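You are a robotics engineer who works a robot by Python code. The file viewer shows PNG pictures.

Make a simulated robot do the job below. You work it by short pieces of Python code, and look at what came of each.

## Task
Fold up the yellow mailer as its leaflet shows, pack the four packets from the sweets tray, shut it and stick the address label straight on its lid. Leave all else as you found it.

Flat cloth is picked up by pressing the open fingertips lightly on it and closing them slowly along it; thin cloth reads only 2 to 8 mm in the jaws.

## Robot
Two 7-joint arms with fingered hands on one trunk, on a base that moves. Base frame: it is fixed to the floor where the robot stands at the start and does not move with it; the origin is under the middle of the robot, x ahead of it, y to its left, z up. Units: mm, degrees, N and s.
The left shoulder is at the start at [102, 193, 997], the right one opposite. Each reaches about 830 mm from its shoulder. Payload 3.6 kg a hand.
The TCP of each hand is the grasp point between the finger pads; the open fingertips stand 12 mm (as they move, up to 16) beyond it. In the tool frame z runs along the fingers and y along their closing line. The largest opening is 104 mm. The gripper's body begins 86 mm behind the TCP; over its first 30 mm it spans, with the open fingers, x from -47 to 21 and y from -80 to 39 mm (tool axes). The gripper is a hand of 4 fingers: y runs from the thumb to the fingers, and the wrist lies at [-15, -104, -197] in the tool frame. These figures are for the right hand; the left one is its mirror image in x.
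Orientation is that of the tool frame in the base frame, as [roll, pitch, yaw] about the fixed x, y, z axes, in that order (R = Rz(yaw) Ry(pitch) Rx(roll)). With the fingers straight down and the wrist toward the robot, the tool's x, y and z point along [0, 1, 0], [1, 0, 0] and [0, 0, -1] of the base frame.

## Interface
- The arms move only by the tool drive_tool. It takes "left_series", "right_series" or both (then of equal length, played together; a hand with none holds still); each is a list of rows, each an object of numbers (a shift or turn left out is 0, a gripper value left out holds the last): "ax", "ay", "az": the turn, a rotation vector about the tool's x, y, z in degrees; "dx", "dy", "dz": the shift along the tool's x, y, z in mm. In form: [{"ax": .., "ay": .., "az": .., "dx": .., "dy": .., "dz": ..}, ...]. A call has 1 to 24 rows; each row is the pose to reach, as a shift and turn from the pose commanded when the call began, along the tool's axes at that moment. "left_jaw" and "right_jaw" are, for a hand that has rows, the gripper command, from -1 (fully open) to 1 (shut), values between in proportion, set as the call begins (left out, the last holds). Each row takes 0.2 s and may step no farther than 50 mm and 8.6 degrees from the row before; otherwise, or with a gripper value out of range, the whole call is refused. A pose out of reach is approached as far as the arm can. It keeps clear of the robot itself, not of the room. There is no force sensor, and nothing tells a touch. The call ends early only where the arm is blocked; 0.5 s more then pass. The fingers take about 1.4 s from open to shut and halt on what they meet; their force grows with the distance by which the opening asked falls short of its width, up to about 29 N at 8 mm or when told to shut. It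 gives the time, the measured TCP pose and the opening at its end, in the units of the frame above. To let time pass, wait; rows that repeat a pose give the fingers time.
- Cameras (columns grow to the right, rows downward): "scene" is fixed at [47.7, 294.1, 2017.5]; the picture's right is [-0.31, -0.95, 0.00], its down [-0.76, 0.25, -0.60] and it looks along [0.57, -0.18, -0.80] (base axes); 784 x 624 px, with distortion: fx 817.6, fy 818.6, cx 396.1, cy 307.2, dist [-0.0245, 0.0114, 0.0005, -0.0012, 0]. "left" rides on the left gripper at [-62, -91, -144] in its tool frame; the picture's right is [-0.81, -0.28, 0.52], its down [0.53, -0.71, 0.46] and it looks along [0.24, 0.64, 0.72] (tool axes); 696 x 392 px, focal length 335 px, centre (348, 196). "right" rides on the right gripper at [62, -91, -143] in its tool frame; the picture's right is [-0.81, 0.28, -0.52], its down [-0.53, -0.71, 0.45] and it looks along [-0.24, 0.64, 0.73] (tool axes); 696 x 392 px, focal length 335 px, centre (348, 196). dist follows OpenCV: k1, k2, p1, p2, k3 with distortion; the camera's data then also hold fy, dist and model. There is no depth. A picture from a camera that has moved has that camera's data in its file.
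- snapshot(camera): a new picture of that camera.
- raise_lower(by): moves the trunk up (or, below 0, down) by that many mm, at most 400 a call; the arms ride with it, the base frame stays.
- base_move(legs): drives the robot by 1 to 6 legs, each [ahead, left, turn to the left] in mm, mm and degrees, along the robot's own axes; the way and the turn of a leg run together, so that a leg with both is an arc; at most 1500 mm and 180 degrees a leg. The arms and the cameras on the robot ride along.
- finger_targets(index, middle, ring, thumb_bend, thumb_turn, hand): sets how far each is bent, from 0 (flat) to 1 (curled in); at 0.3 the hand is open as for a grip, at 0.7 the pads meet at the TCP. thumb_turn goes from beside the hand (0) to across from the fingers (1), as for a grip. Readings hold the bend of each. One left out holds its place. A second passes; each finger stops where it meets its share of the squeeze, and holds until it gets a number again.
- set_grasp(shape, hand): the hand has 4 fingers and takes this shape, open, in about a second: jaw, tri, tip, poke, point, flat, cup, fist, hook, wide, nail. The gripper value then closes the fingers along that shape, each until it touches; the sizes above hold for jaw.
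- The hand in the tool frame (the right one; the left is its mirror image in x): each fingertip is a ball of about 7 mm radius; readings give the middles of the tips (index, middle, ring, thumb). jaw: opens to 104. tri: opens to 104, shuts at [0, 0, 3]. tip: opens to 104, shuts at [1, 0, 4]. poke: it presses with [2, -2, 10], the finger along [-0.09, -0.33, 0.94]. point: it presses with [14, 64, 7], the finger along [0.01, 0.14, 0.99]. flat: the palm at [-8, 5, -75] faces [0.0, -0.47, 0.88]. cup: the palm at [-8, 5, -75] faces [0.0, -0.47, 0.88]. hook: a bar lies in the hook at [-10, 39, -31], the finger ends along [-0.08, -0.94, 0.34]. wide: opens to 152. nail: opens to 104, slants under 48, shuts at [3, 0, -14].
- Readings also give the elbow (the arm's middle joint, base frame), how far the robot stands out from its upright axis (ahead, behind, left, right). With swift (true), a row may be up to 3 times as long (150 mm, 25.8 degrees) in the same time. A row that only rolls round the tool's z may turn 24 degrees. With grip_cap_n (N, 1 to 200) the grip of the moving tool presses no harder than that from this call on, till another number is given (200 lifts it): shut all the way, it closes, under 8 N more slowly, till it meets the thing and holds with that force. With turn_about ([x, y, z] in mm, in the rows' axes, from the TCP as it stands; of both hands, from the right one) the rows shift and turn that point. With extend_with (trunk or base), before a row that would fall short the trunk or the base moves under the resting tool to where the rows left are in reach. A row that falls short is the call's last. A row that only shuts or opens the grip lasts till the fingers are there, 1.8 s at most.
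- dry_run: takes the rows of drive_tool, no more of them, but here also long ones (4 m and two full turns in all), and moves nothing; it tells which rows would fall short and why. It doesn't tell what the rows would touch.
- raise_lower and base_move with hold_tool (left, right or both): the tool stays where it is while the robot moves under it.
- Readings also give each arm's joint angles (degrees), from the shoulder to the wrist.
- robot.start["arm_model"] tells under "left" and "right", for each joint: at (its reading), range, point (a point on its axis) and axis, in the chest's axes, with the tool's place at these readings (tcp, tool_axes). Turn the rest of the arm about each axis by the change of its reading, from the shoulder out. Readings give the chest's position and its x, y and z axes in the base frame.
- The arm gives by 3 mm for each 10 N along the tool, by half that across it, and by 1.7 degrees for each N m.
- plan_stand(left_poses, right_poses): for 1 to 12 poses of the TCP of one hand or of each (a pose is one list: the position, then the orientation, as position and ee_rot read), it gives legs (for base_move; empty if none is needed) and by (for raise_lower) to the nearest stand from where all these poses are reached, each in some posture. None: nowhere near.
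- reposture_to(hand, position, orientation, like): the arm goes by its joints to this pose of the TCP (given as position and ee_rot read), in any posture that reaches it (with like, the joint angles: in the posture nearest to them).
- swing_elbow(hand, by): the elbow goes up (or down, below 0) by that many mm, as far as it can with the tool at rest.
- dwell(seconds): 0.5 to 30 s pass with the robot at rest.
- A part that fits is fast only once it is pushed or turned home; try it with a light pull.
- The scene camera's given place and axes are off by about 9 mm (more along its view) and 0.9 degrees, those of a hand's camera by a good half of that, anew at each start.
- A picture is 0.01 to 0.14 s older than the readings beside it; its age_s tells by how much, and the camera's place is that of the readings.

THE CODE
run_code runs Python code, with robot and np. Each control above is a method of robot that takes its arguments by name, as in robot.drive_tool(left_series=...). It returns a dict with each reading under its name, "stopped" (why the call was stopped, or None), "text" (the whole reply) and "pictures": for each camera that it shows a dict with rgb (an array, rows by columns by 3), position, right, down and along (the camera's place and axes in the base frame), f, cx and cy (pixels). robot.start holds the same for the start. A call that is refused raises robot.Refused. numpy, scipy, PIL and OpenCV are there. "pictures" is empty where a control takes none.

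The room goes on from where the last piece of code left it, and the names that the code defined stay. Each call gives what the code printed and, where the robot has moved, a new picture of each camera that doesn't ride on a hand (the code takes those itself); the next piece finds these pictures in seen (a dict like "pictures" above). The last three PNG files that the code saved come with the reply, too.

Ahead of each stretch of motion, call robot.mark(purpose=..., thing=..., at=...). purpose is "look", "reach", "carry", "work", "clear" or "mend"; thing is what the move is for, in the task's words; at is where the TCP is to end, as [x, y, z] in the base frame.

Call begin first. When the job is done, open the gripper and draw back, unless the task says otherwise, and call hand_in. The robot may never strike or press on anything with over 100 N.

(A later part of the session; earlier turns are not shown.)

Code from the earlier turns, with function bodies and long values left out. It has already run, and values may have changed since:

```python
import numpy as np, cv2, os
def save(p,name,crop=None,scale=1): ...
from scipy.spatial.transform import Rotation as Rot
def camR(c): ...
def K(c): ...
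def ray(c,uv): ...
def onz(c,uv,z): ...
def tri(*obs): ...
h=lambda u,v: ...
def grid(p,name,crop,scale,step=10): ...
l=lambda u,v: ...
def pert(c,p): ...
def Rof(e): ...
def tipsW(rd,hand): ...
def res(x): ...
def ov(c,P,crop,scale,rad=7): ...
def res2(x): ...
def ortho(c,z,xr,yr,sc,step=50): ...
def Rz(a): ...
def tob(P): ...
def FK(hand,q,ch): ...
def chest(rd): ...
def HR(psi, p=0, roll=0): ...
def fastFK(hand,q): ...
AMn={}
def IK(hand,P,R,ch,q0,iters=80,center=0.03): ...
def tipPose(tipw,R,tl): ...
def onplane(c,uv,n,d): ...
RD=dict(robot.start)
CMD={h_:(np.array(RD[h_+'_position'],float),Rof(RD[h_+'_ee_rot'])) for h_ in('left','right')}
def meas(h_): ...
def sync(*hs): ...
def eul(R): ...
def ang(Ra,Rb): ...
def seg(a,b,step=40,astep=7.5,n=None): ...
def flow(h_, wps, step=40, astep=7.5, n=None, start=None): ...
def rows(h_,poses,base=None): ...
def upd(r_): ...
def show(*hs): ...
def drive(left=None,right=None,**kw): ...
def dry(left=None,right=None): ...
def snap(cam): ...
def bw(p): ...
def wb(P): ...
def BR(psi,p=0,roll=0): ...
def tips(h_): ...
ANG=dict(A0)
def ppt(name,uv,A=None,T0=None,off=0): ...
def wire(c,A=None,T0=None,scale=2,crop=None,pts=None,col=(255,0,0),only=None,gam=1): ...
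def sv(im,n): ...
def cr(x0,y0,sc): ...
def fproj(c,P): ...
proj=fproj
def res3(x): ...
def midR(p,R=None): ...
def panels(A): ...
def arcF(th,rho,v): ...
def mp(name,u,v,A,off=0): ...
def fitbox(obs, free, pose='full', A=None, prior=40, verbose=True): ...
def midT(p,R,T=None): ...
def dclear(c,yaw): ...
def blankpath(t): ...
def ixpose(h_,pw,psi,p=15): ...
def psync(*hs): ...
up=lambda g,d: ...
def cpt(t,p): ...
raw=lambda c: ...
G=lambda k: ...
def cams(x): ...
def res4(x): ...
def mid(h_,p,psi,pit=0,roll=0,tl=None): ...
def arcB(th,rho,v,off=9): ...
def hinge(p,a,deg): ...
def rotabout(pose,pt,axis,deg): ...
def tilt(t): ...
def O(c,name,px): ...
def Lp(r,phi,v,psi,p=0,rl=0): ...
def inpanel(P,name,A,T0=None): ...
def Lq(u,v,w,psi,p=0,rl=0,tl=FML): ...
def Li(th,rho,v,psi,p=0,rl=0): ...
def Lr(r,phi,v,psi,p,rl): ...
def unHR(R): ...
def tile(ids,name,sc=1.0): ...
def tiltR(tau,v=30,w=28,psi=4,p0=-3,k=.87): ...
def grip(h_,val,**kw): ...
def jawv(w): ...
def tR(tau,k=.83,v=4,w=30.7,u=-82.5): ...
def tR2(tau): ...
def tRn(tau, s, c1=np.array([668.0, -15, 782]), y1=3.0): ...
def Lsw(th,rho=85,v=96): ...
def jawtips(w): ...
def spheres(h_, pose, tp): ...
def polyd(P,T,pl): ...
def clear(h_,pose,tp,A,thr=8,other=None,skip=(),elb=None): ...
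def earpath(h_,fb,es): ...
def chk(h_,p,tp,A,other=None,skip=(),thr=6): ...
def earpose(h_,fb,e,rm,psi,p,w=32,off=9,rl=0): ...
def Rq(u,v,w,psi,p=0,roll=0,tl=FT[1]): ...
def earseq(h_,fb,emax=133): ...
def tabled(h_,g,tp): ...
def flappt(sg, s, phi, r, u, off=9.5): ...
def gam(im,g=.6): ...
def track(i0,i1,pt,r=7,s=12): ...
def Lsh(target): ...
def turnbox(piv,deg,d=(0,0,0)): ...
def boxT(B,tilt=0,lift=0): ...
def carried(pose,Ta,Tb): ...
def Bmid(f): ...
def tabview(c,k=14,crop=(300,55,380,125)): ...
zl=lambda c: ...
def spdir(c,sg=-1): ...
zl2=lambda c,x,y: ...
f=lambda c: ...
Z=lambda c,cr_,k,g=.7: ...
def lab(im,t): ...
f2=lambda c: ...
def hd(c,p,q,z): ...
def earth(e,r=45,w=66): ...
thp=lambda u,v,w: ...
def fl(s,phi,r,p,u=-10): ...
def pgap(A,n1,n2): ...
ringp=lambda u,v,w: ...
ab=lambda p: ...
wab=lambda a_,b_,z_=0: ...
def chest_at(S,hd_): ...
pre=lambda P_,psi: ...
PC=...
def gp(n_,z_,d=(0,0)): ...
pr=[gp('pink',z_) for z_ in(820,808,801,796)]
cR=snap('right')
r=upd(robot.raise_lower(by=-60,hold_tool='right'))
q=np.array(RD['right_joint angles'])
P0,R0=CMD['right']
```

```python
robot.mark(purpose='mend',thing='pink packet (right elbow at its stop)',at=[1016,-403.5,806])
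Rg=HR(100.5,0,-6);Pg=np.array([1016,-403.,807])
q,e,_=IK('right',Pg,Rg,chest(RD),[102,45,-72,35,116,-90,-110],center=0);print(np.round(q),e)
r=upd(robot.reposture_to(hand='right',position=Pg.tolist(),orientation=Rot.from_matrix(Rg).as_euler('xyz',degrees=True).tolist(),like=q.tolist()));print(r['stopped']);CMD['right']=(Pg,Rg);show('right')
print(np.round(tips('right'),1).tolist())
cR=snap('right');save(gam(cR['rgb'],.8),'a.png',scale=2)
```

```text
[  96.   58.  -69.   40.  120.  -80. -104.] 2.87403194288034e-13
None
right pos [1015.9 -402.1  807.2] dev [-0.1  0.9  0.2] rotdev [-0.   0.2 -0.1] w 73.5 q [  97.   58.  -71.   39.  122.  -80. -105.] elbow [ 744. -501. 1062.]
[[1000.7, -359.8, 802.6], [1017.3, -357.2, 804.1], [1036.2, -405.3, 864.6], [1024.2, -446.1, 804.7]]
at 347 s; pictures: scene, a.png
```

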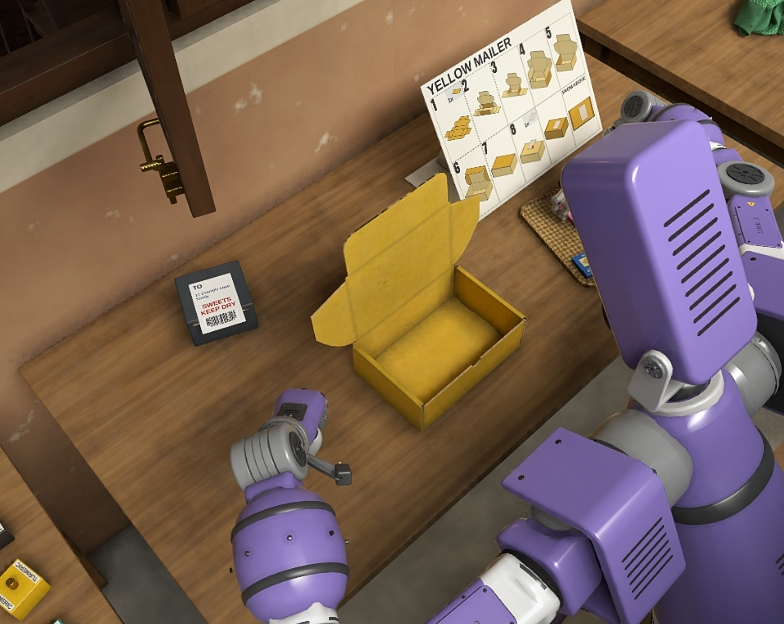

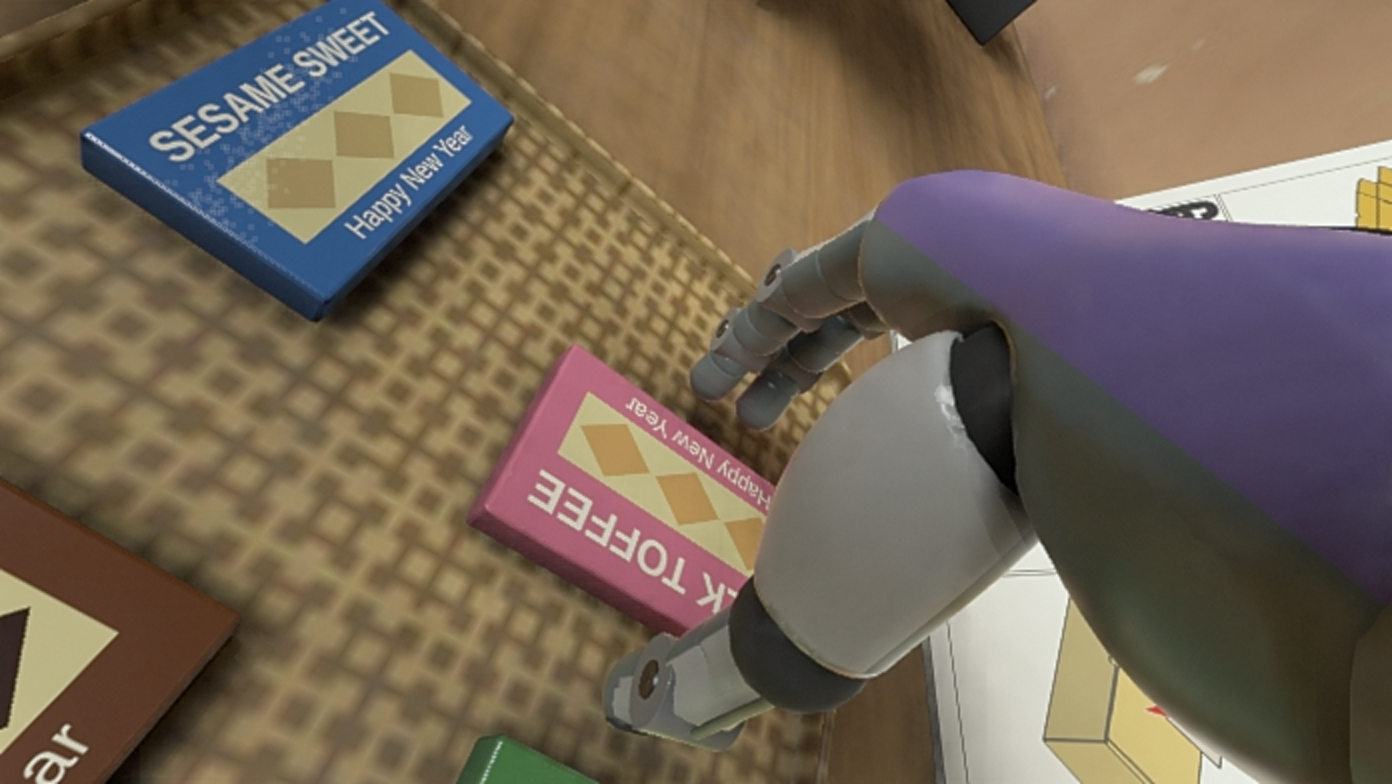

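```python
robot.mark(purpose='reach',thing='pink packet',at=[1016,-403,796])
psync('right')
drive(right=[(np.array([1016,-403,z_]),Rg) for z_ in(800,795)]);show('right');print(np.round(tips('right'),1).tolist())
```

```text
right pos [1016.2 -404.1  797. ] dev [ 0.2 -1.1  2. ] rotdev [ 0.1  0.2 -0.1] w 73.5 q [  96.   57.  -71.   37.  122.  -80. -106.] elbow [ 747. -496. 1056.]
[[1001.0, -361.8, 792.5], [1017.6, -359.2, 794.0], [1036.5, -407.4, 854.3], [1024.5, -448.1, 794.4]]
at 347 s; pictures: scene
```

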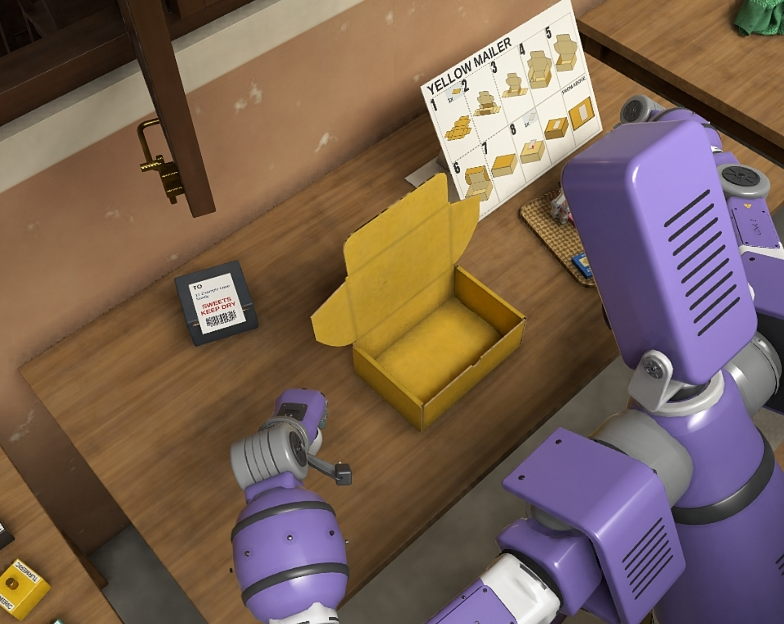

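```python
Rg=HR(100.5,1.5,-4.5)
drive(right=[(np.array([1016,-402.5,794.5]),Rg)],right_jaw=1.0,grip_cap_n=10);grip('right',1.0);show('right');print(np.round(tips('right'),1).tolist())
robot.mark(purpose='carry',thing='pink packet',at=bw([10,-60,14]).tolist())
drive(right=[(np.array([1016-d_*.15,-402.5,794.5+d_]),Rg) for d_ in(8,20,40)]);show('right')
cR=snap('right');save(gam(cR['rgb'],.8),'a.png',scale=2)
```

```text
grip right 48.9 t 348.8
right pos [1016.1 -404.   797. ] dev [ 0.1 -1.5  2.5] rotdev [-0.2 -0.2 -0.2] w 48.9 q [  97.   54.  -71.   31.  122.  -83. -108.] elbow [ 753. -484. 1055.]
[[1002.8, -378.3, 793.1], [1020.4, -374.2, 794.3], [1037.7, -408.3, 853.8], [1023.3, -442.5, 793.0]]
right pos [1009.5 -403.7  833.9] dev [-0.5 -1.2 -0.6] rotdev [-0.1 -0.2 -0.2] w 46.9 q [  98.   60.  -69.   43.  121.  -83. -101.] elbow [ 741. -510. 1068.]
at 350 s; pictures: scene, a.png
```

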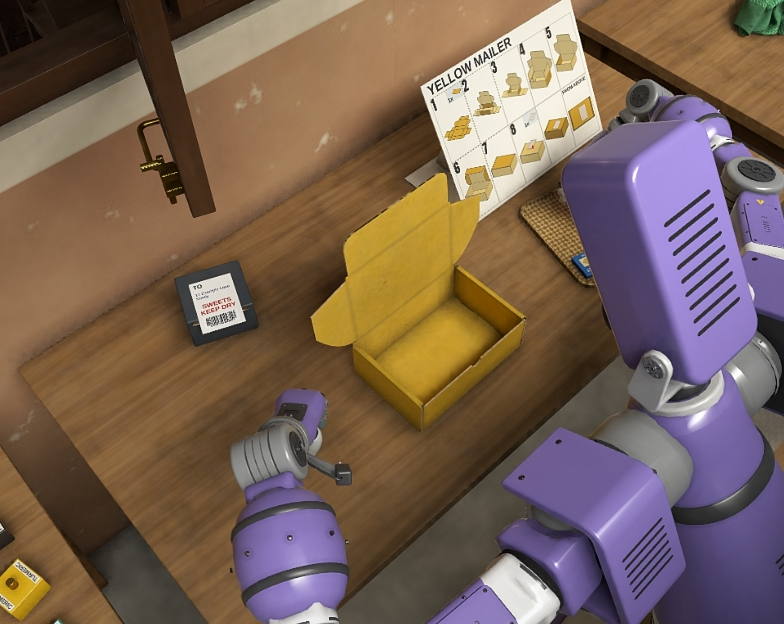

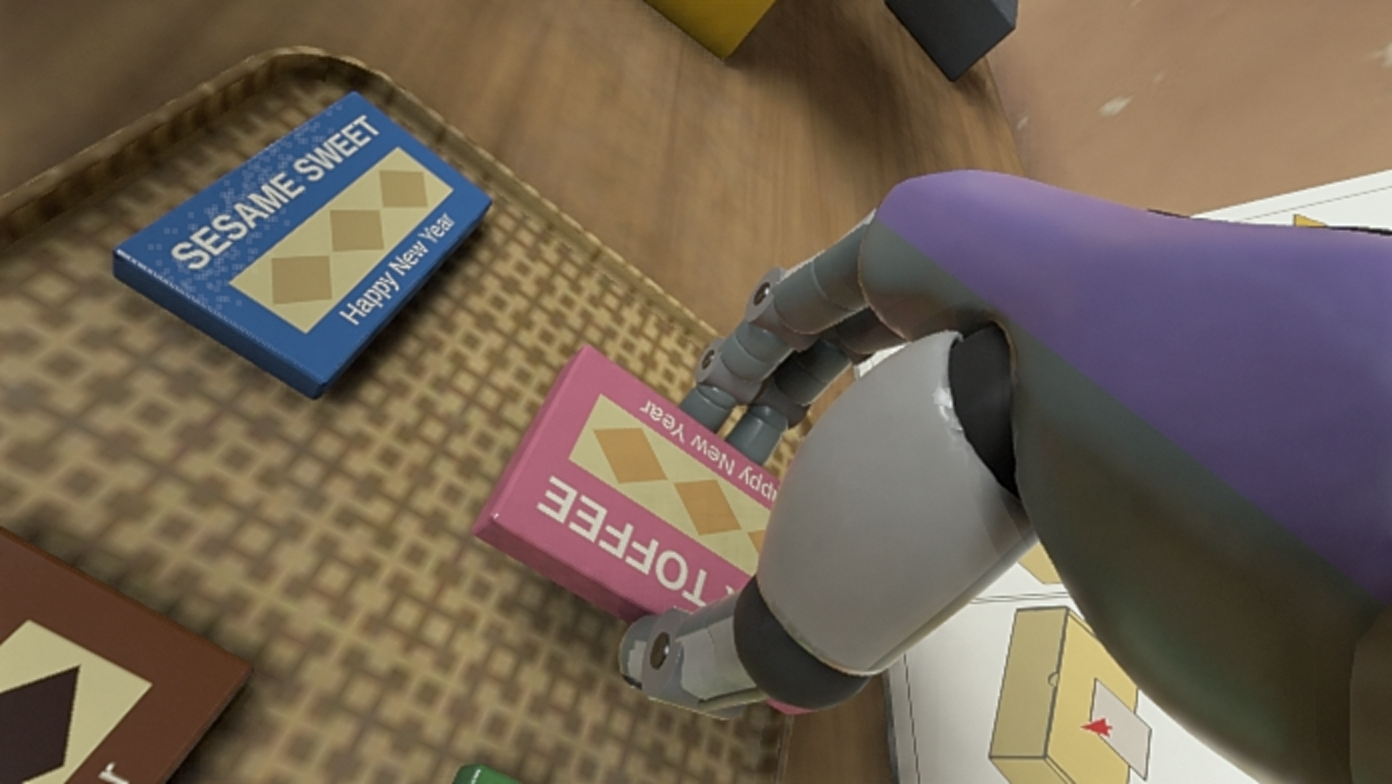

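```python
cs=snap('scene');m=cr(260,130,3)
tpT=lambda w_:np.array([[7.7,w_/2+7.5,3.8],[-9.1,w_/2+7,4],[-25,-7,-55],[0,-w_/2-8,2.7]])
Rb=BR(90,1.5,-4.5);psync('right')
pr=flow('right',[(bw([25,-370,105]),BR(81,1.5,-4.5)),(bw([10,-200,125]),Rb),(bw([10,-80,120]),Rb),(bw([10,-45,88]),Rb),(bw([10,-44,40]),Rb)],step=42)
pr+=[(bw([10,-44,24]),Rb),(bw([10,-44,16]),Rb)]
chk('right',pr,tpT(50),ANG,skip=('base',),thr=9);print(clear('right',pr[-1],tpT(64),ANG,skip=('base',),thr=12))
print([np.round(wb(p_[0])).tolist() for p_ in pr]);t=dry(right=pr)
if 'every row' in t:
    drive(right=pr);show('right');cR=snap('right');cs=snap('scene')
    save(wire(cR,gam=.8,only=['base','F','B','fR','fL']),'a.png');save(wire(cs,scale=3,crop=(290,150,600,450),only=['base','F','B','fR','fL','lid','wL','wR']),'b.png')
```

```text
['fR:thenar 12']
[[39.0, -414.0, 80.0], [28.0, -382.0, 101.0], [20.0, -347.0, 110.0], [16.0, -308.0, 117.0], [13.0, -267.0, 122.0], [11.0, -226.0, 124.0], [10.0, -185.0, 125.0], [9.0, -143.0, 124.0], [10.0, -102.0, 122.0], [10.0, -66.0, 114.0], [10.0, -45.0, 81.0], [10.0, -44.0, 40.0], [10.0, -44.0, 24.0], [10.0, -44.0, 16.0]]
every row is in reach
right fingertips at the last pose, as now bent (base frame): [[787.0, -36.0, 794.0], [802.0, -29.0, 796.0], [827.0, -57.0, 865.0], [821.0, -91.0, 794.0]]
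right pos [805.1 -58.  798.9] dev [0.4 0.3 0.9] rotdev [-0.1 -0.1 -0.2] w 47.1 q [ 95.  44. -80.  98.  94. -53. -46.] elbow [ 765. -431. 1033.]
at 353 s; pictures: scene, a.png, b.png
```

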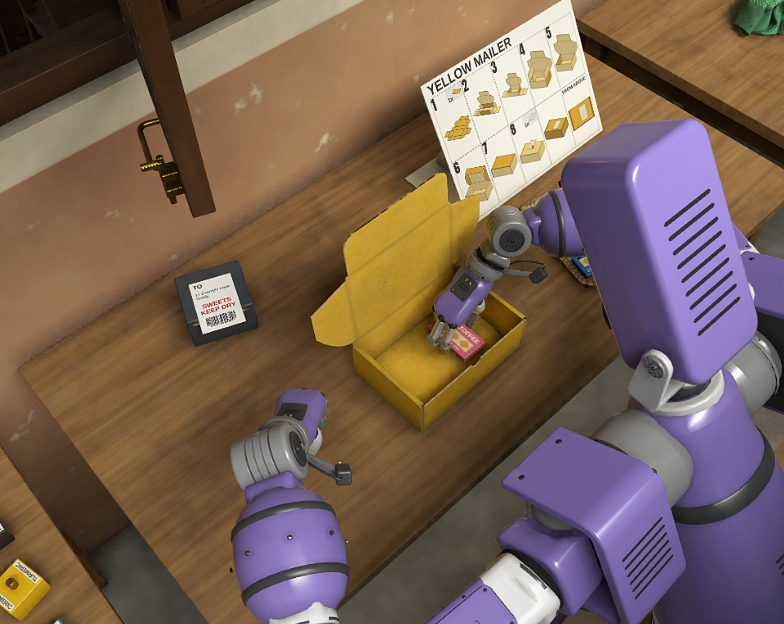

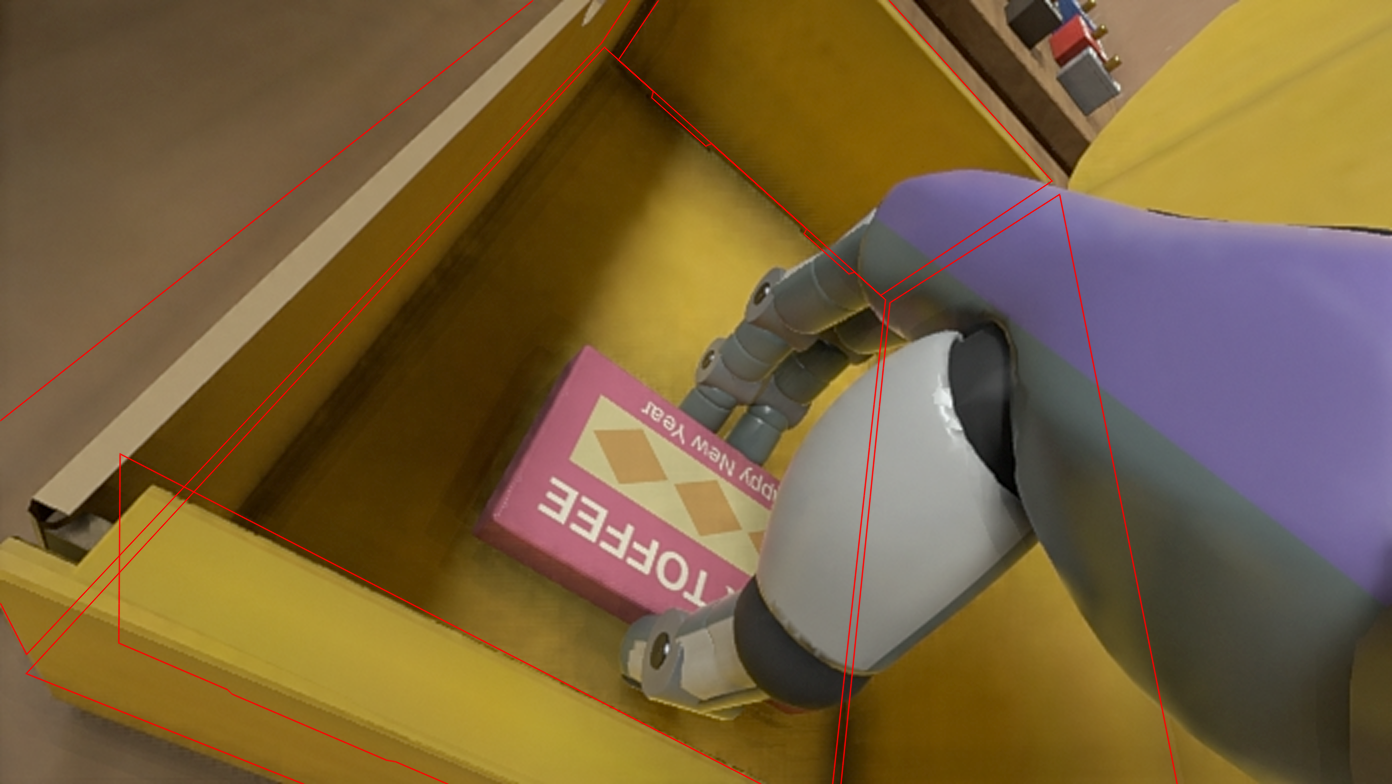

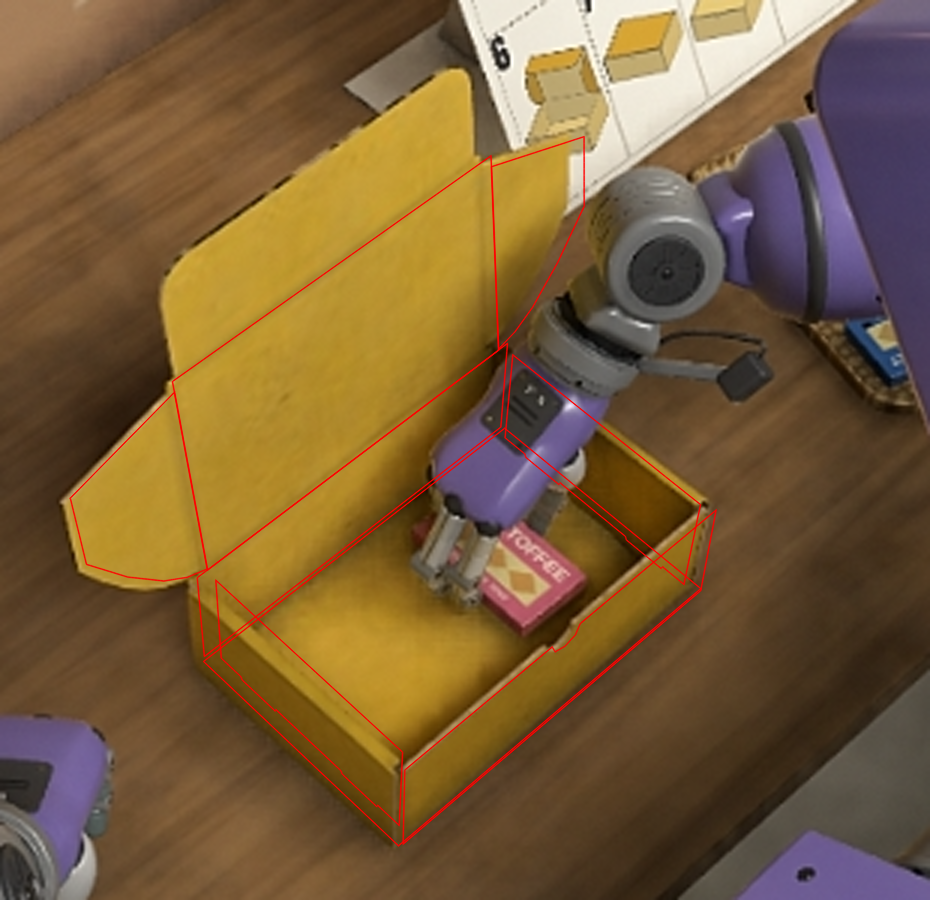

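```python
psync('right')
drive(right=[(bw([10,-44,12.3]),Rb)]);show('right')
robot.mark(purpose='clear',thing='pink packet',at=bw([8,-44,110]).tolist())
grip('right',jawv(64),grip_cap_n=200)
PC['brown']=(np.array([935.3,-537.]),7.3,55)
def gp(n_,z_,d=(0,0)): return (np.r_[PC[n_][0]+d,z_],HR(PC[n_][1],1.2))
up=[(bw([10,-43,w_]),Rb) for w_ in(30,62)]
pr=flow('right',[(bw([4,-55,108]),BR(88,1.5,-4)),(bw([-5,-170,128]),BR(62,1,-2)),(bw([-25,-340,120]),BR(20,1)),gp('brown',870,(-4,10)),gp('brown',830)],step=48,start=up[-1])
chk('right',up+pr,tpT(70),ANG,skip=('base',),thr=9);print(len(pr));t=dry(right=up+pr)
if 'every row' in t:
    robot.mark(purpose='reach',thing='brown packet',at=gp('brown',797)[0].tolist())
    drive(right=up);drive(right=pr,right_jaw=jawv(74));show('right');cR=snap('right')
    def pkwire(c,n_,L,z_=795):
        ce,ps,W=PC[n_];Q=np.array([np.r_[ce,z_]+Rz(ps)@[a_*W/2,b_*L/2,0] for a_,b_ in((1,1),(1,-1),(-1,-1),(-1,1))])
        im=cv2.resize(gam(c['rgb'],.8),None,fx=2,fy=2,interpolation=cv2.INTER_CUBIC);cv2.polylines(im,[((proj(c,Q)+.5)*2).astype(np.int32)],True,(0,255,255),1,cv2.LINE_AA);return im
    save(pkwire(cR,'brown',107),'a.png')
```

```text
right pos [805.9 -58.7 796.7] dev [ 1.2 -0.4  2.4] rotdev [ 0.  -0.3 -0.3] w 46.6 q [ 95.  44. -80.  98.  94. -52. -47.] elbow [ 766. -435. 1030.]
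grip right 67.9 t 355.2
16
every row is in reach
right fingertips at the last pose, as now bent (base frame): [[973.0, -523.0, 826.0], [975.0, -540.0, 826.0], [931.0, -563.0, 885.0], [891.0, -543.0, 826.0]]
right pos [ 935.6 -534.3  828.7] dev [ 0.3  2.7 -1.3] rotdev [-0.1  0.1  0.1] w 75.0 q [ 92. 103. -87. 102.  69. -29.  34.] elbow [ 580. -647. 1149.]
at 360 s; pictures: scene, a.png
```

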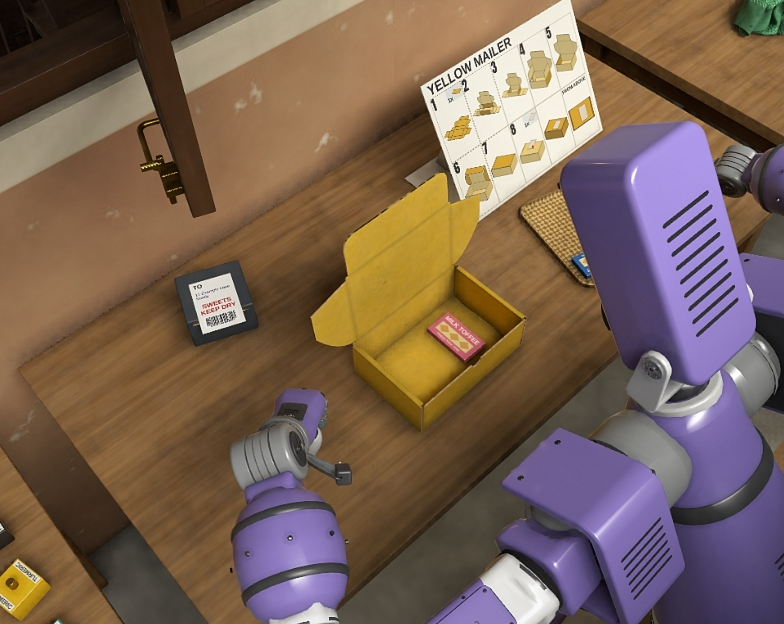

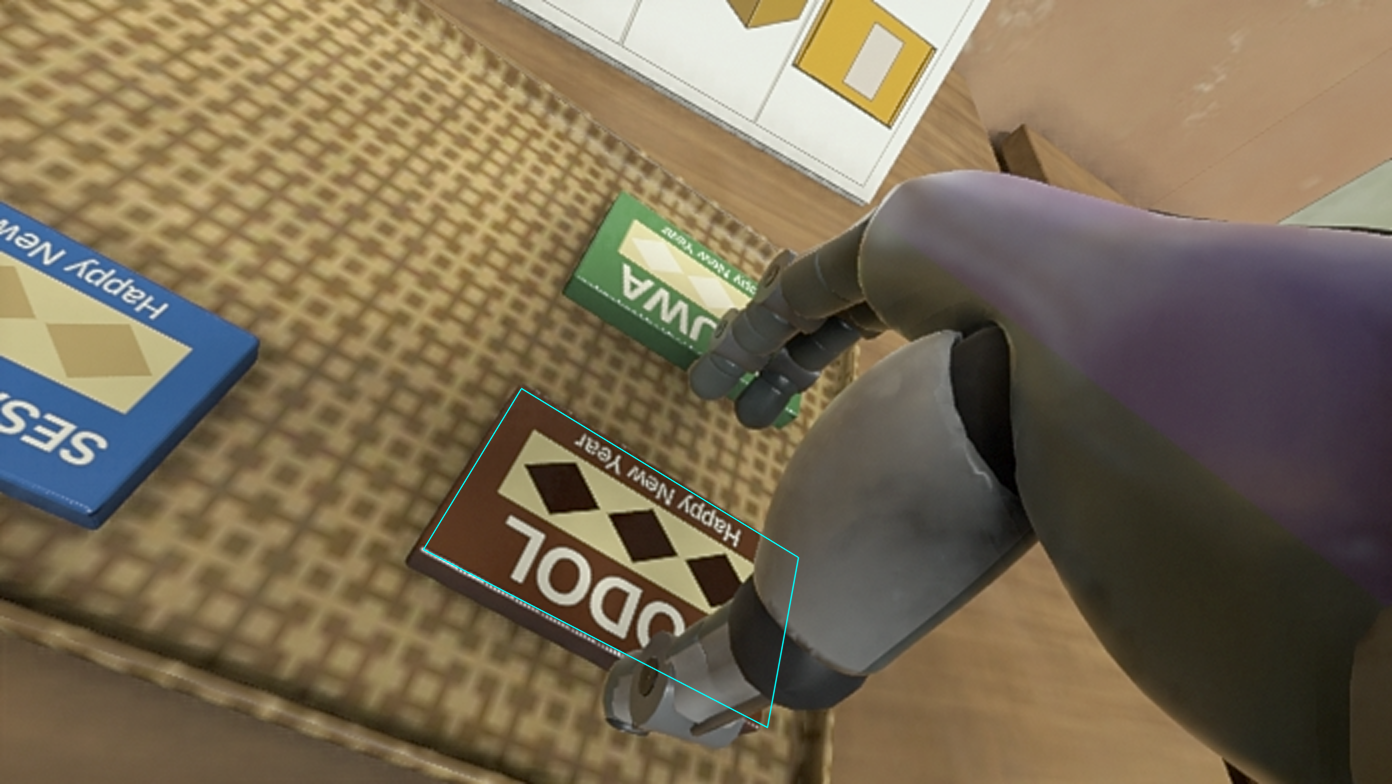

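```python
for n_,p_ in(('green FL',(624,191)),('green NL',(574,275)),('green NR',(790,415)),('blue FR',(259,340)),('blue NR',(92,513)),('blue far edge',(0,203)),('rim a',(0,612)),('rim b',(480,762)),('rim inner a',(0,595))): print(n_,np.round(onz(cR,h(*p_),795),1))
cs=snap('scene');print('pink',[np.round(wb(onz(cs,p_,793))).tolist() for p_ in((428,328),(447,312),(485,343),(466,360))])
psync('right')
drive(right=[gp('brown',z_) for z_ in(812,801,795)]);show('right')
grip('right',1.0,grip_cap_n=10);print(np.round(tips('right'),1).tolist())
robot.mark(purpose='carry',thing='brown packet',at=bw([5,42,14]).tolist())
drive(right=[gp('brown',z_) for z_ in(803,816,836)]);show('right')
cR=snap('right');save(gam(cR['rgb'],.8),'a.png',scale=2);save(wire(cs,scale=4,crop=(340,250,540,440),only=['base','F','B','fR','fL']),'b.png')
```

```text
green FL [1061.  -461.2  795. ]
green NL [1006.6 -469.4  795. ]
green NR [1021.4 -564.2  795. ]
blue FR [ 920.2 -425.   795. ]
blue NR [ 870.6 -433.1  795. ]
blue far edge [ 911.  -368.3  795. ]
rim a [ 850.4 -436.8  795. ]
rim b [ 870.2 -526.2  795. ]
rim inner a [ 852.4 -434.5  795. ]
pink [[57.0, -22.0, 11.0], [58.0, -72.0, 11.0], [-36.0, -74.0, 11.0], [-38.0, -23.0, 11.0]]
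right pos [ 935.8 -538.8  795.4] dev [ 0.5 -1.8  0.4] rotdev [-0.1  0.1  0.1] w 75.0 q [ 90. 100. -90.  99.  64. -24.  38.] elbow [ 597. -641. 1144.]
grip right 59.0 t 361.6
[[970.2, -526.6, 792.3], [970.2, -543.3, 793.2], [932.2, -564.7, 851.8], [896.1, -544.8, 793.3]]
right pos [ 935.2 -538.   836.2] dev [-0.1 -1.   0.2] rotdev [-0.1  0.1  0.1] w 51.5 q [ 92. 103. -86. 102.  70. -30.  31.] elbow [ 579. -646. 1151.]
at 363 s; pictures: scene, a.png, b.png
```

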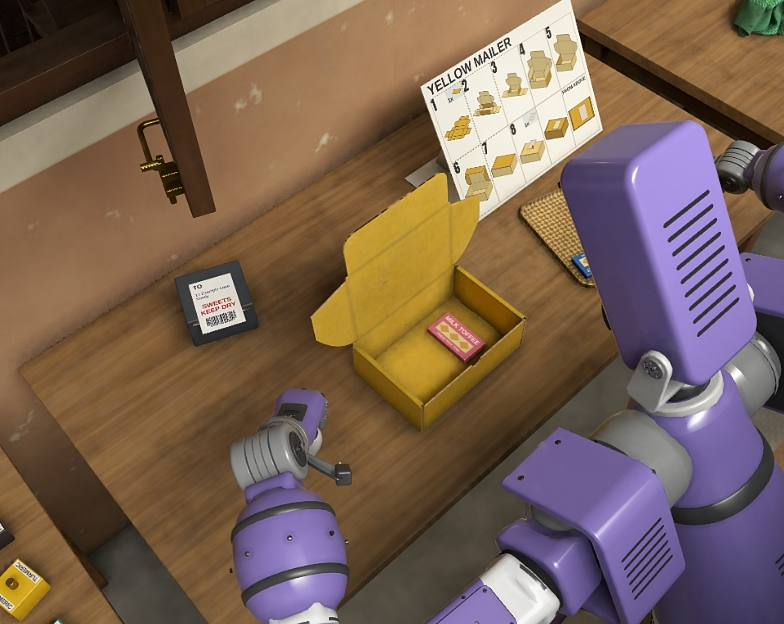

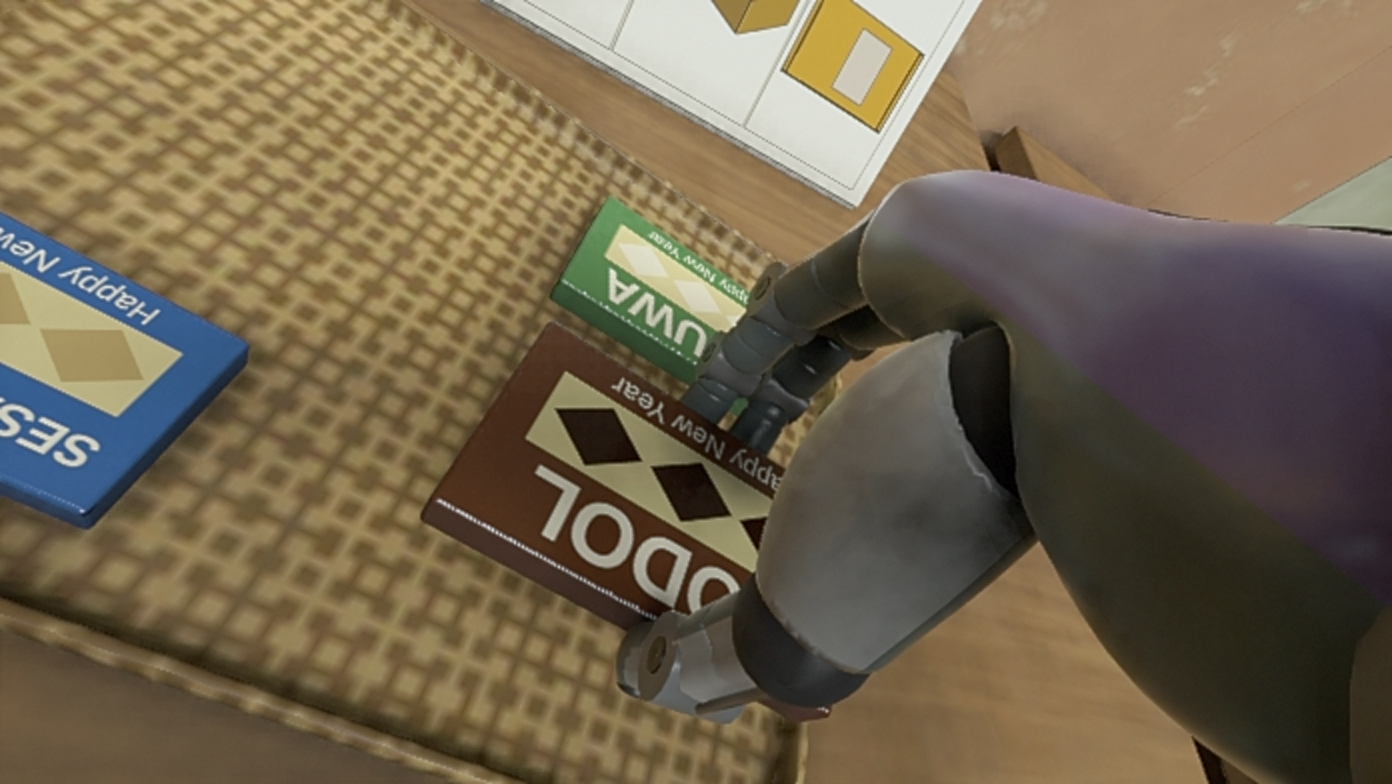

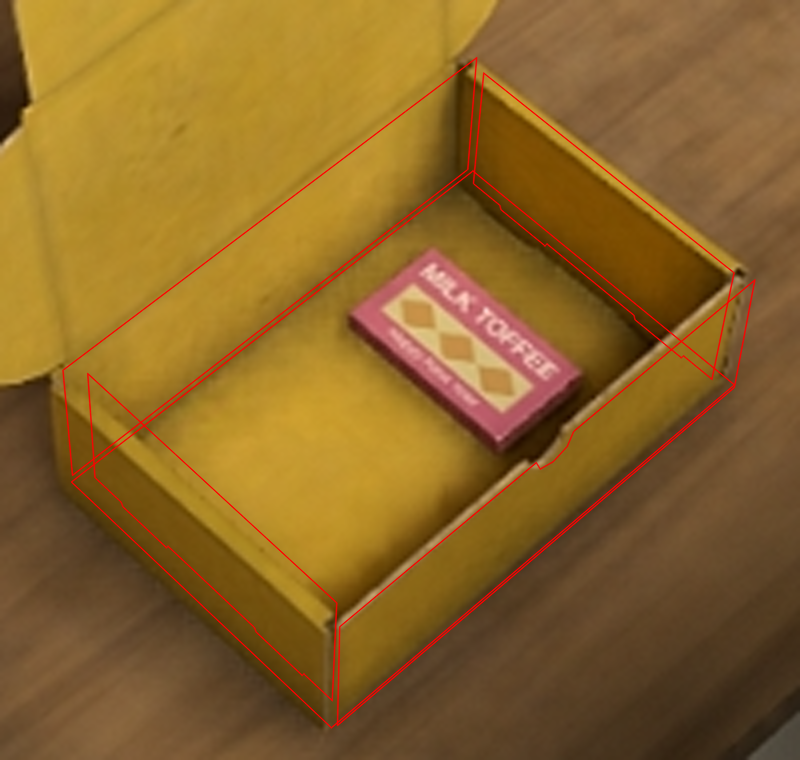

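```python
PC['green']=(np.array([1042.1,-515.1]),9.7,54)
Rb=BR(0,1.2)
def carry(u,v,wz):
    psync('right')
    pr=flow('right',[(bw([-20,-400,112]),BR(-12,1.2)) if wb(CMD['right'][0])[1]<-450 else (bw([-25,wb(CMD['right'][0])[1]+70,108]),BR(-12,1.2)),(bw([-8,-200,125]),BR(-5,1.2)),(bw([u-2,v-45,122]),Rb),(bw([u,v,92]),Rb),(bw([u,v,wz+26]),Rb)],step=46)
    pr+=[(bw([u,v,wz+10]),Rb),(bw([u,v,wz+3]),Rb)]
    chk('right',pr,tpT(54),ANG,skip=('base',),thr=9);print([np.round(wb(p_[0])).astype(int).tolist() for p_ in pr])
    if 'every row' not in dry(right=pr): raise RuntimeError
    drive(right=pr);psync('right');drive(right=[(bw([u,v,wz]),Rb)]);show('right')
def leave(n_,u,v,wz,op):
    robot.mark(purpose='clear',thing='packet in the mailer',at=bw([u,v,110]).tolist())
    grip('right',jawv(66),grip_cap_n=200)
    up=[(bw([u,v,wz+16]),Rb),(bw([u,v,max(62,wz+45)]),Rb)]
    if n_ is None: drive(right=up);return
    pr=flow('right',[(bw([u-3,v-25,110]),Rb),(bw([-10,-170,126]),BR(-6,1.2)),gp(n_,880,(-18,45)),gp(n_,830)],step=48,start=up[-1])
    chk('right',up+pr,tpT(70),ANG,skip=('base',),thr=9)
    if 'every row' not in dry(right=up+pr): raise RuntimeError
    drive(right=up);robot.mark(purpose='reach',thing=n_+' packet',at=gp(n_,796)[0].tolist());drive(right=pr,right_jaw=jawv(op));show('right')
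carry(0,41,12.3)
leave('green',0,41,12.3,74)
cR=snap('right');cs=snap('scene');save(pkwire(cR,'green',101),'a.png');save(Z(cs,(340,250,540,440),4,1),'b.png')
```

```text
[[-56, -497, 76], [-41, -459, 95], [-27, -420, 108], [-15, -381, 114], [-9, -339, 119], [-8, -294, 122], [-8, -249, 124], [-8, -204, 125], [-6, -159, 125], [-5, -114, 125], [-4, -69, 124], [-3, -26, 123], [-1, 17, 116], [0, 41, 84], [0, 41, 38], [0, 41, 22], [0, 41, 15]]
every row is in reach
right fingertips at the last pose, as now bent (base frame): [[784.0, 34.0, 795.0], [791.0, 18.0, 795.0], [763.0, -13.0, 859.0], [726.0, -3.0, 794.0]]
right pos [760.6  14.7 794.6] dev [ 0.5 -0.   0.3] rotdev [0.  0.1 0.1] w 50.9 q [ 97.  22. -91. 112.  28. -89.  91.] elbow [ 766. -316. 1009.]
grip right 69.2 t 368.4
every row is in reach
right fingertips at the last pose, as now bent (base frame): [[1078.0, -498.0, 829.0], [1083.0, -514.0, 829.0], [1037.0, -539.0, 889.0], [996.0, -521.0, 828.0]]
right pos [1041.2 -517.2  834.5] dev [-0.9 -2.1  4.5] rotdev [-0.2  0.1 -0. ] w 76.7 q [ 92.  84. -78.  77.  83. -36.  13.] elbow [ 660. -603. 1110.]
at 373 s; pictures: scene, a.png, b.png
```

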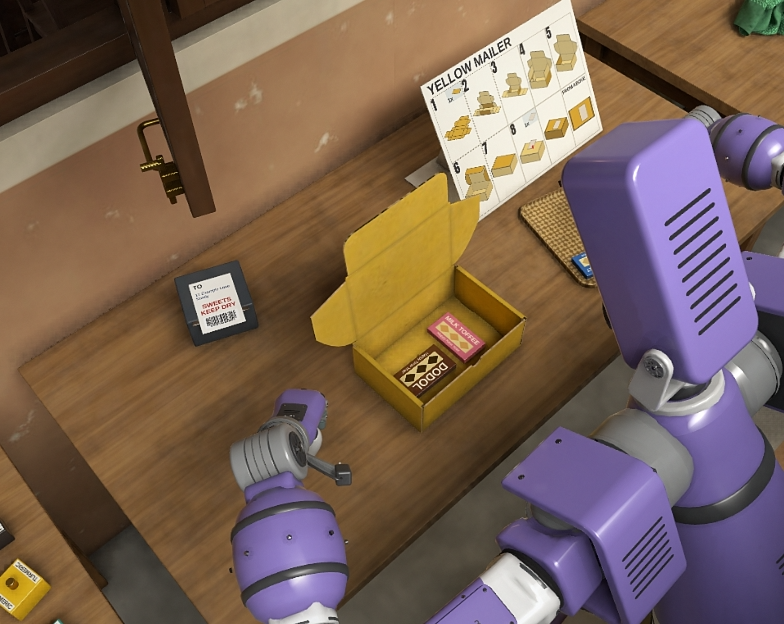

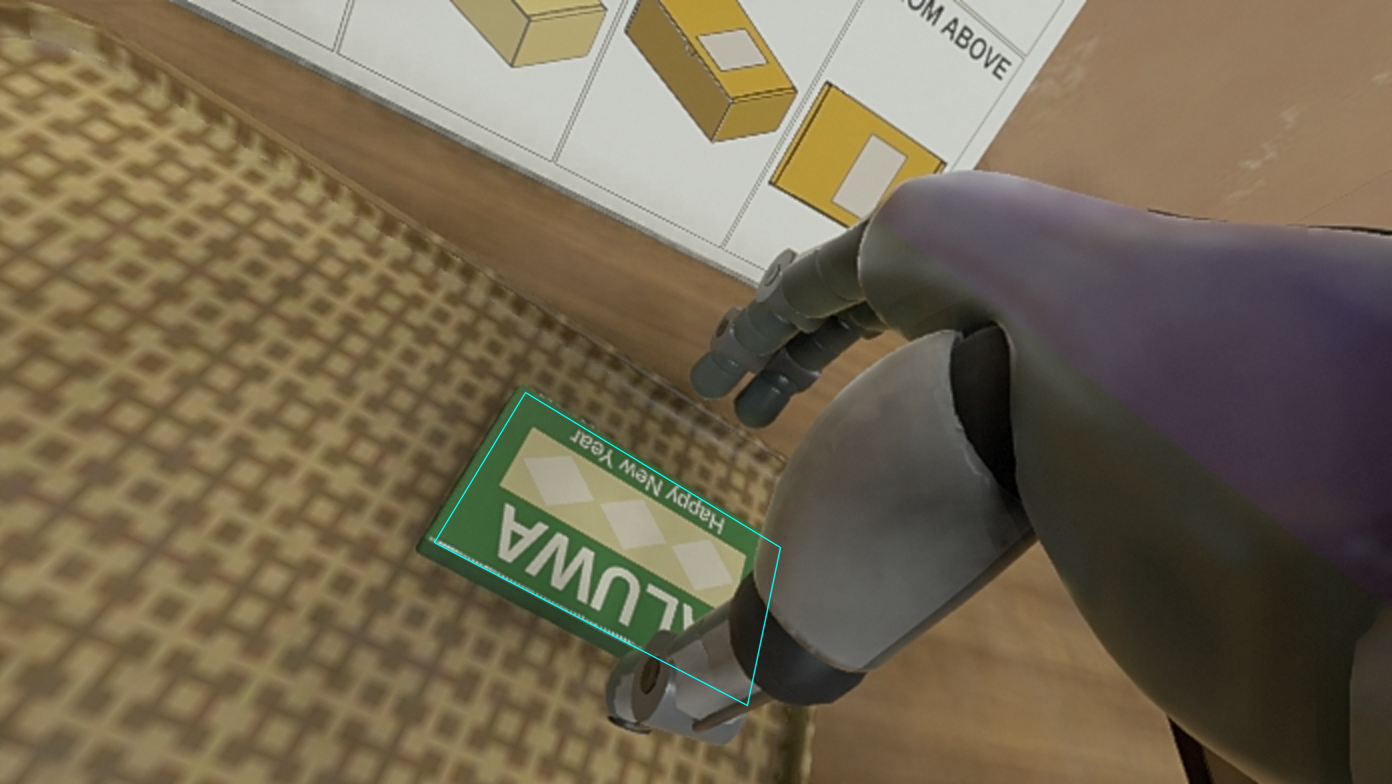

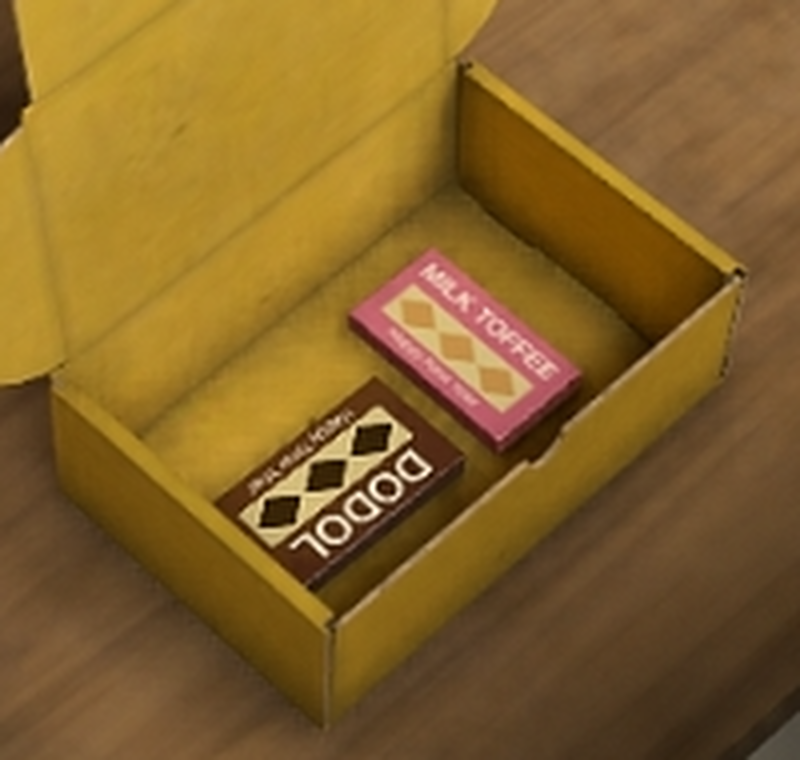

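```python
ce,ps,W=PC['green']
for p_,z_ in(((620,402),784),((690,400),795),((600,345),795)): print((Rz(-ps)@(onz(cR,h(*p_),z_)-np.r_[ce,0]))[:2])
PC['green']=(np.array([1041.3,-514.]),9.7,54)
psync('right')
drive(right=[gp('green',z_) for z_ in(816,803,795)],right_jaw=jawv(68));show('right')
grip('right',1.0,grip_cap_n=10);print(np.round(tips('right'),1).tolist())
robot.mark(purpose='carry',thing='green packet',at=bw([0,41,23]).tolist())
drive(right=[gp('green',z_) for z_ in(803,816,836)]);show('right')
cR=snap('right');save(gam(cR['rgb'],.8),'a.png',scale=2)
```

```text
[52.  19.6]
[61.2 -1. ]
[59.8 36.9]
right pos [1041.1 -509.7  796.7] dev [-0.2  4.3  1.7] rotdev [-0.3  0.1 -0. ] w 68.1 q [ 88.  81. -79.  74.  82. -31.  14.] elbow [ 674. -597. 1096.]
grip right 51.9 t 375.2
[[1068.4, -496.3, 793.3], [1070.6, -513.7, 793.1], [1037.0, -534.7, 852.5], [1001.8, -516.2, 792.9]]
right pos [1041.4 -509.5  832.7] dev [ 0.1  4.5 -3.3] rotdev [-0.1  0.2 -0.1] w 48.2 q [ 91.  83. -76.  77.  81. -37.  14.] elbow [ 666. -602. 1106.]
at 376 s; pictures: scene, a.png
```

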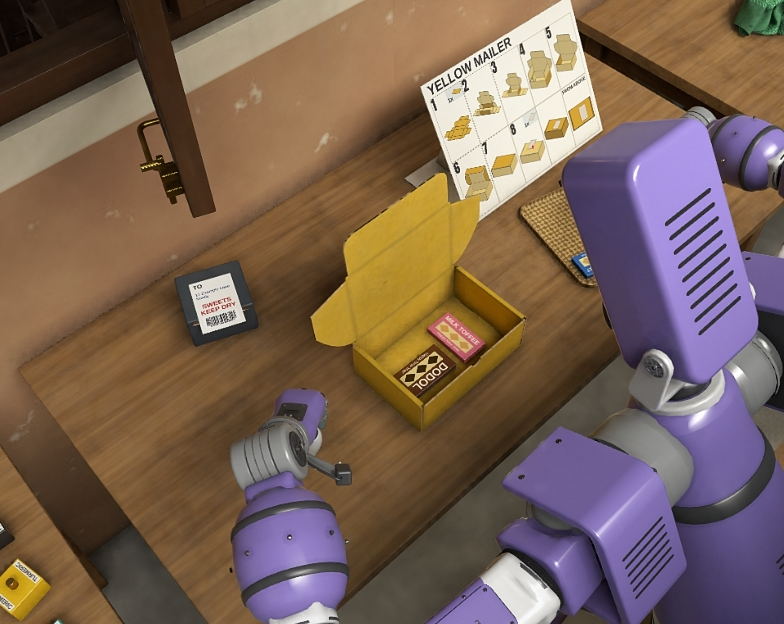

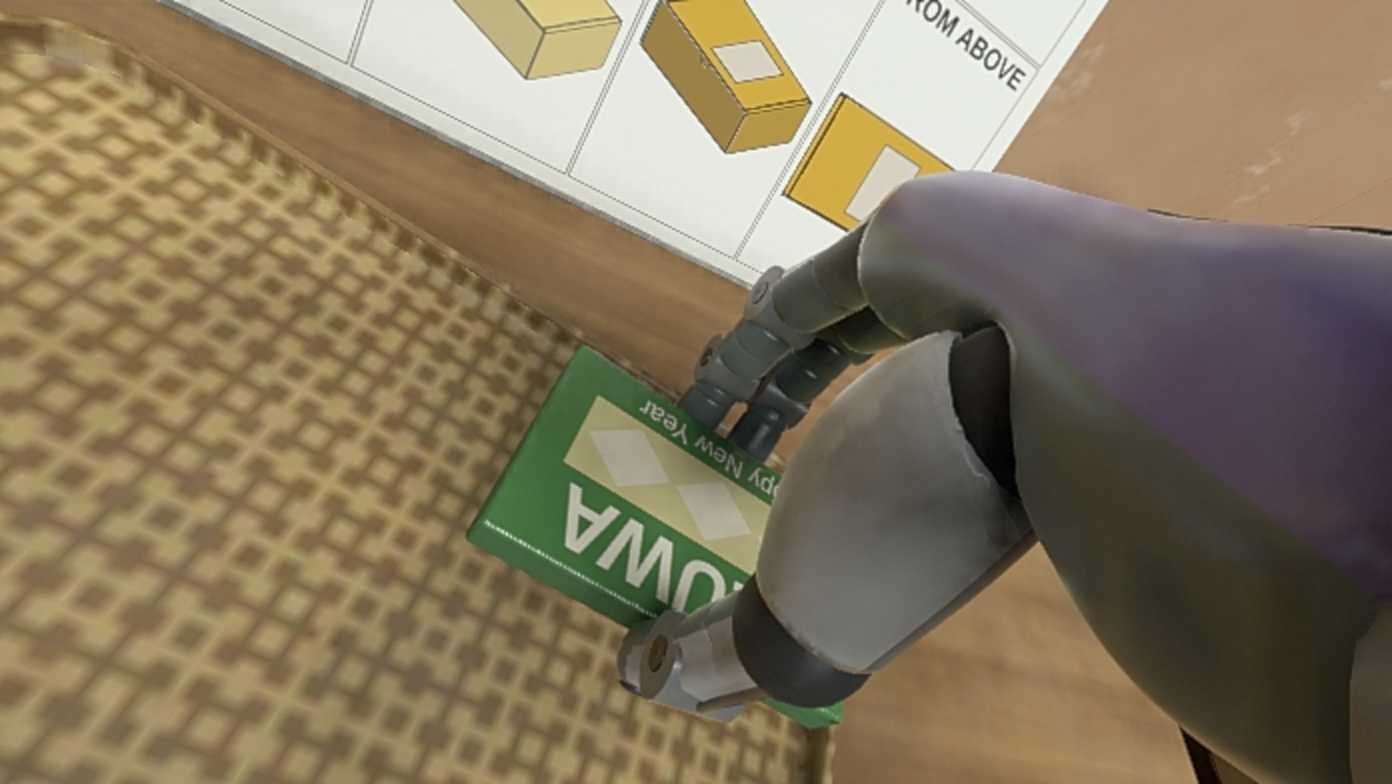

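```python
PC['blue']=(np.array([888.3,-385.1])+6.5*np.array([np.cos(np.radians(9.2)),np.sin(np.radians(9.2))]),9.2,50.3)
carry(0,45,22.8)
leave('blue',0,45,22.8,66)
cR=snap('right');cs=snap('scene')
sv_=PC['blue'];PC['blue']=(np.array([888.3,-385.1]),9.2,50.3);save(pkwire(cR,'blue',89),'a.png');PC['blue']=sv_;save(Z(cs,(340,250,540,440),4,1),'b.png');print(np.round(tips('right'),1).tolist())
```

```text
[[16, -515, 72], [-1, -476, 90], [-14, -436, 105], [-21, -395, 113], [-22, -353, 117], [-18, -308, 121], [-13, -262, 124], [-9, -216, 125], [-7, -171, 125], [-5, -125, 125], [-4, -79, 124], [-3, -34, 123], [-2, 8, 121], [0, 45, 93], [0, 45, 49], [0, 45, 33], [0, 45, 26]]
every row is in reach
right fingertips at the last pose, as now bent (base frame): [[781.0, 38.0, 805.0], [788.0, 22.0, 805.0], [762.0, -8.0, 874.0], [725.0, 3.0, 805.0]]
right pos [757.7  17.9 806.7] dev [-0.7 -0.5  1.9] rotdev [ 0.3 -0.1  0.1] w 48.8 q [ 98.  22. -90. 113.  29. -91.  91.] elbow [ 766. -313. 1016.]
grip right 66.4 t 382.1
every row is in reach
right fingertips at the last pose, as now bent (base frame): [[934.0, -371.0, 825.0], [937.0, -389.0, 825.0], [892.0, -412.0, 885.0], [855.0, -393.0, 825.0]]
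right pos [ 900.2 -387.2  825.9] dev [ 5.5 -3.1 -4.1] rotdev [0.2 0.  0.2] w 65.7 q [ 88.  94. -80. 123.  41. -48.  68.] elbow [ 628. -628. 1128.]
[[937.9, -372.0, 823.4], [941.1, -389.8, 821.7], [896.5, -413.8, 881.8], [859.5, -394.6, 821.9]]
at 386 s; pictures: scene, a.png, b.png
```

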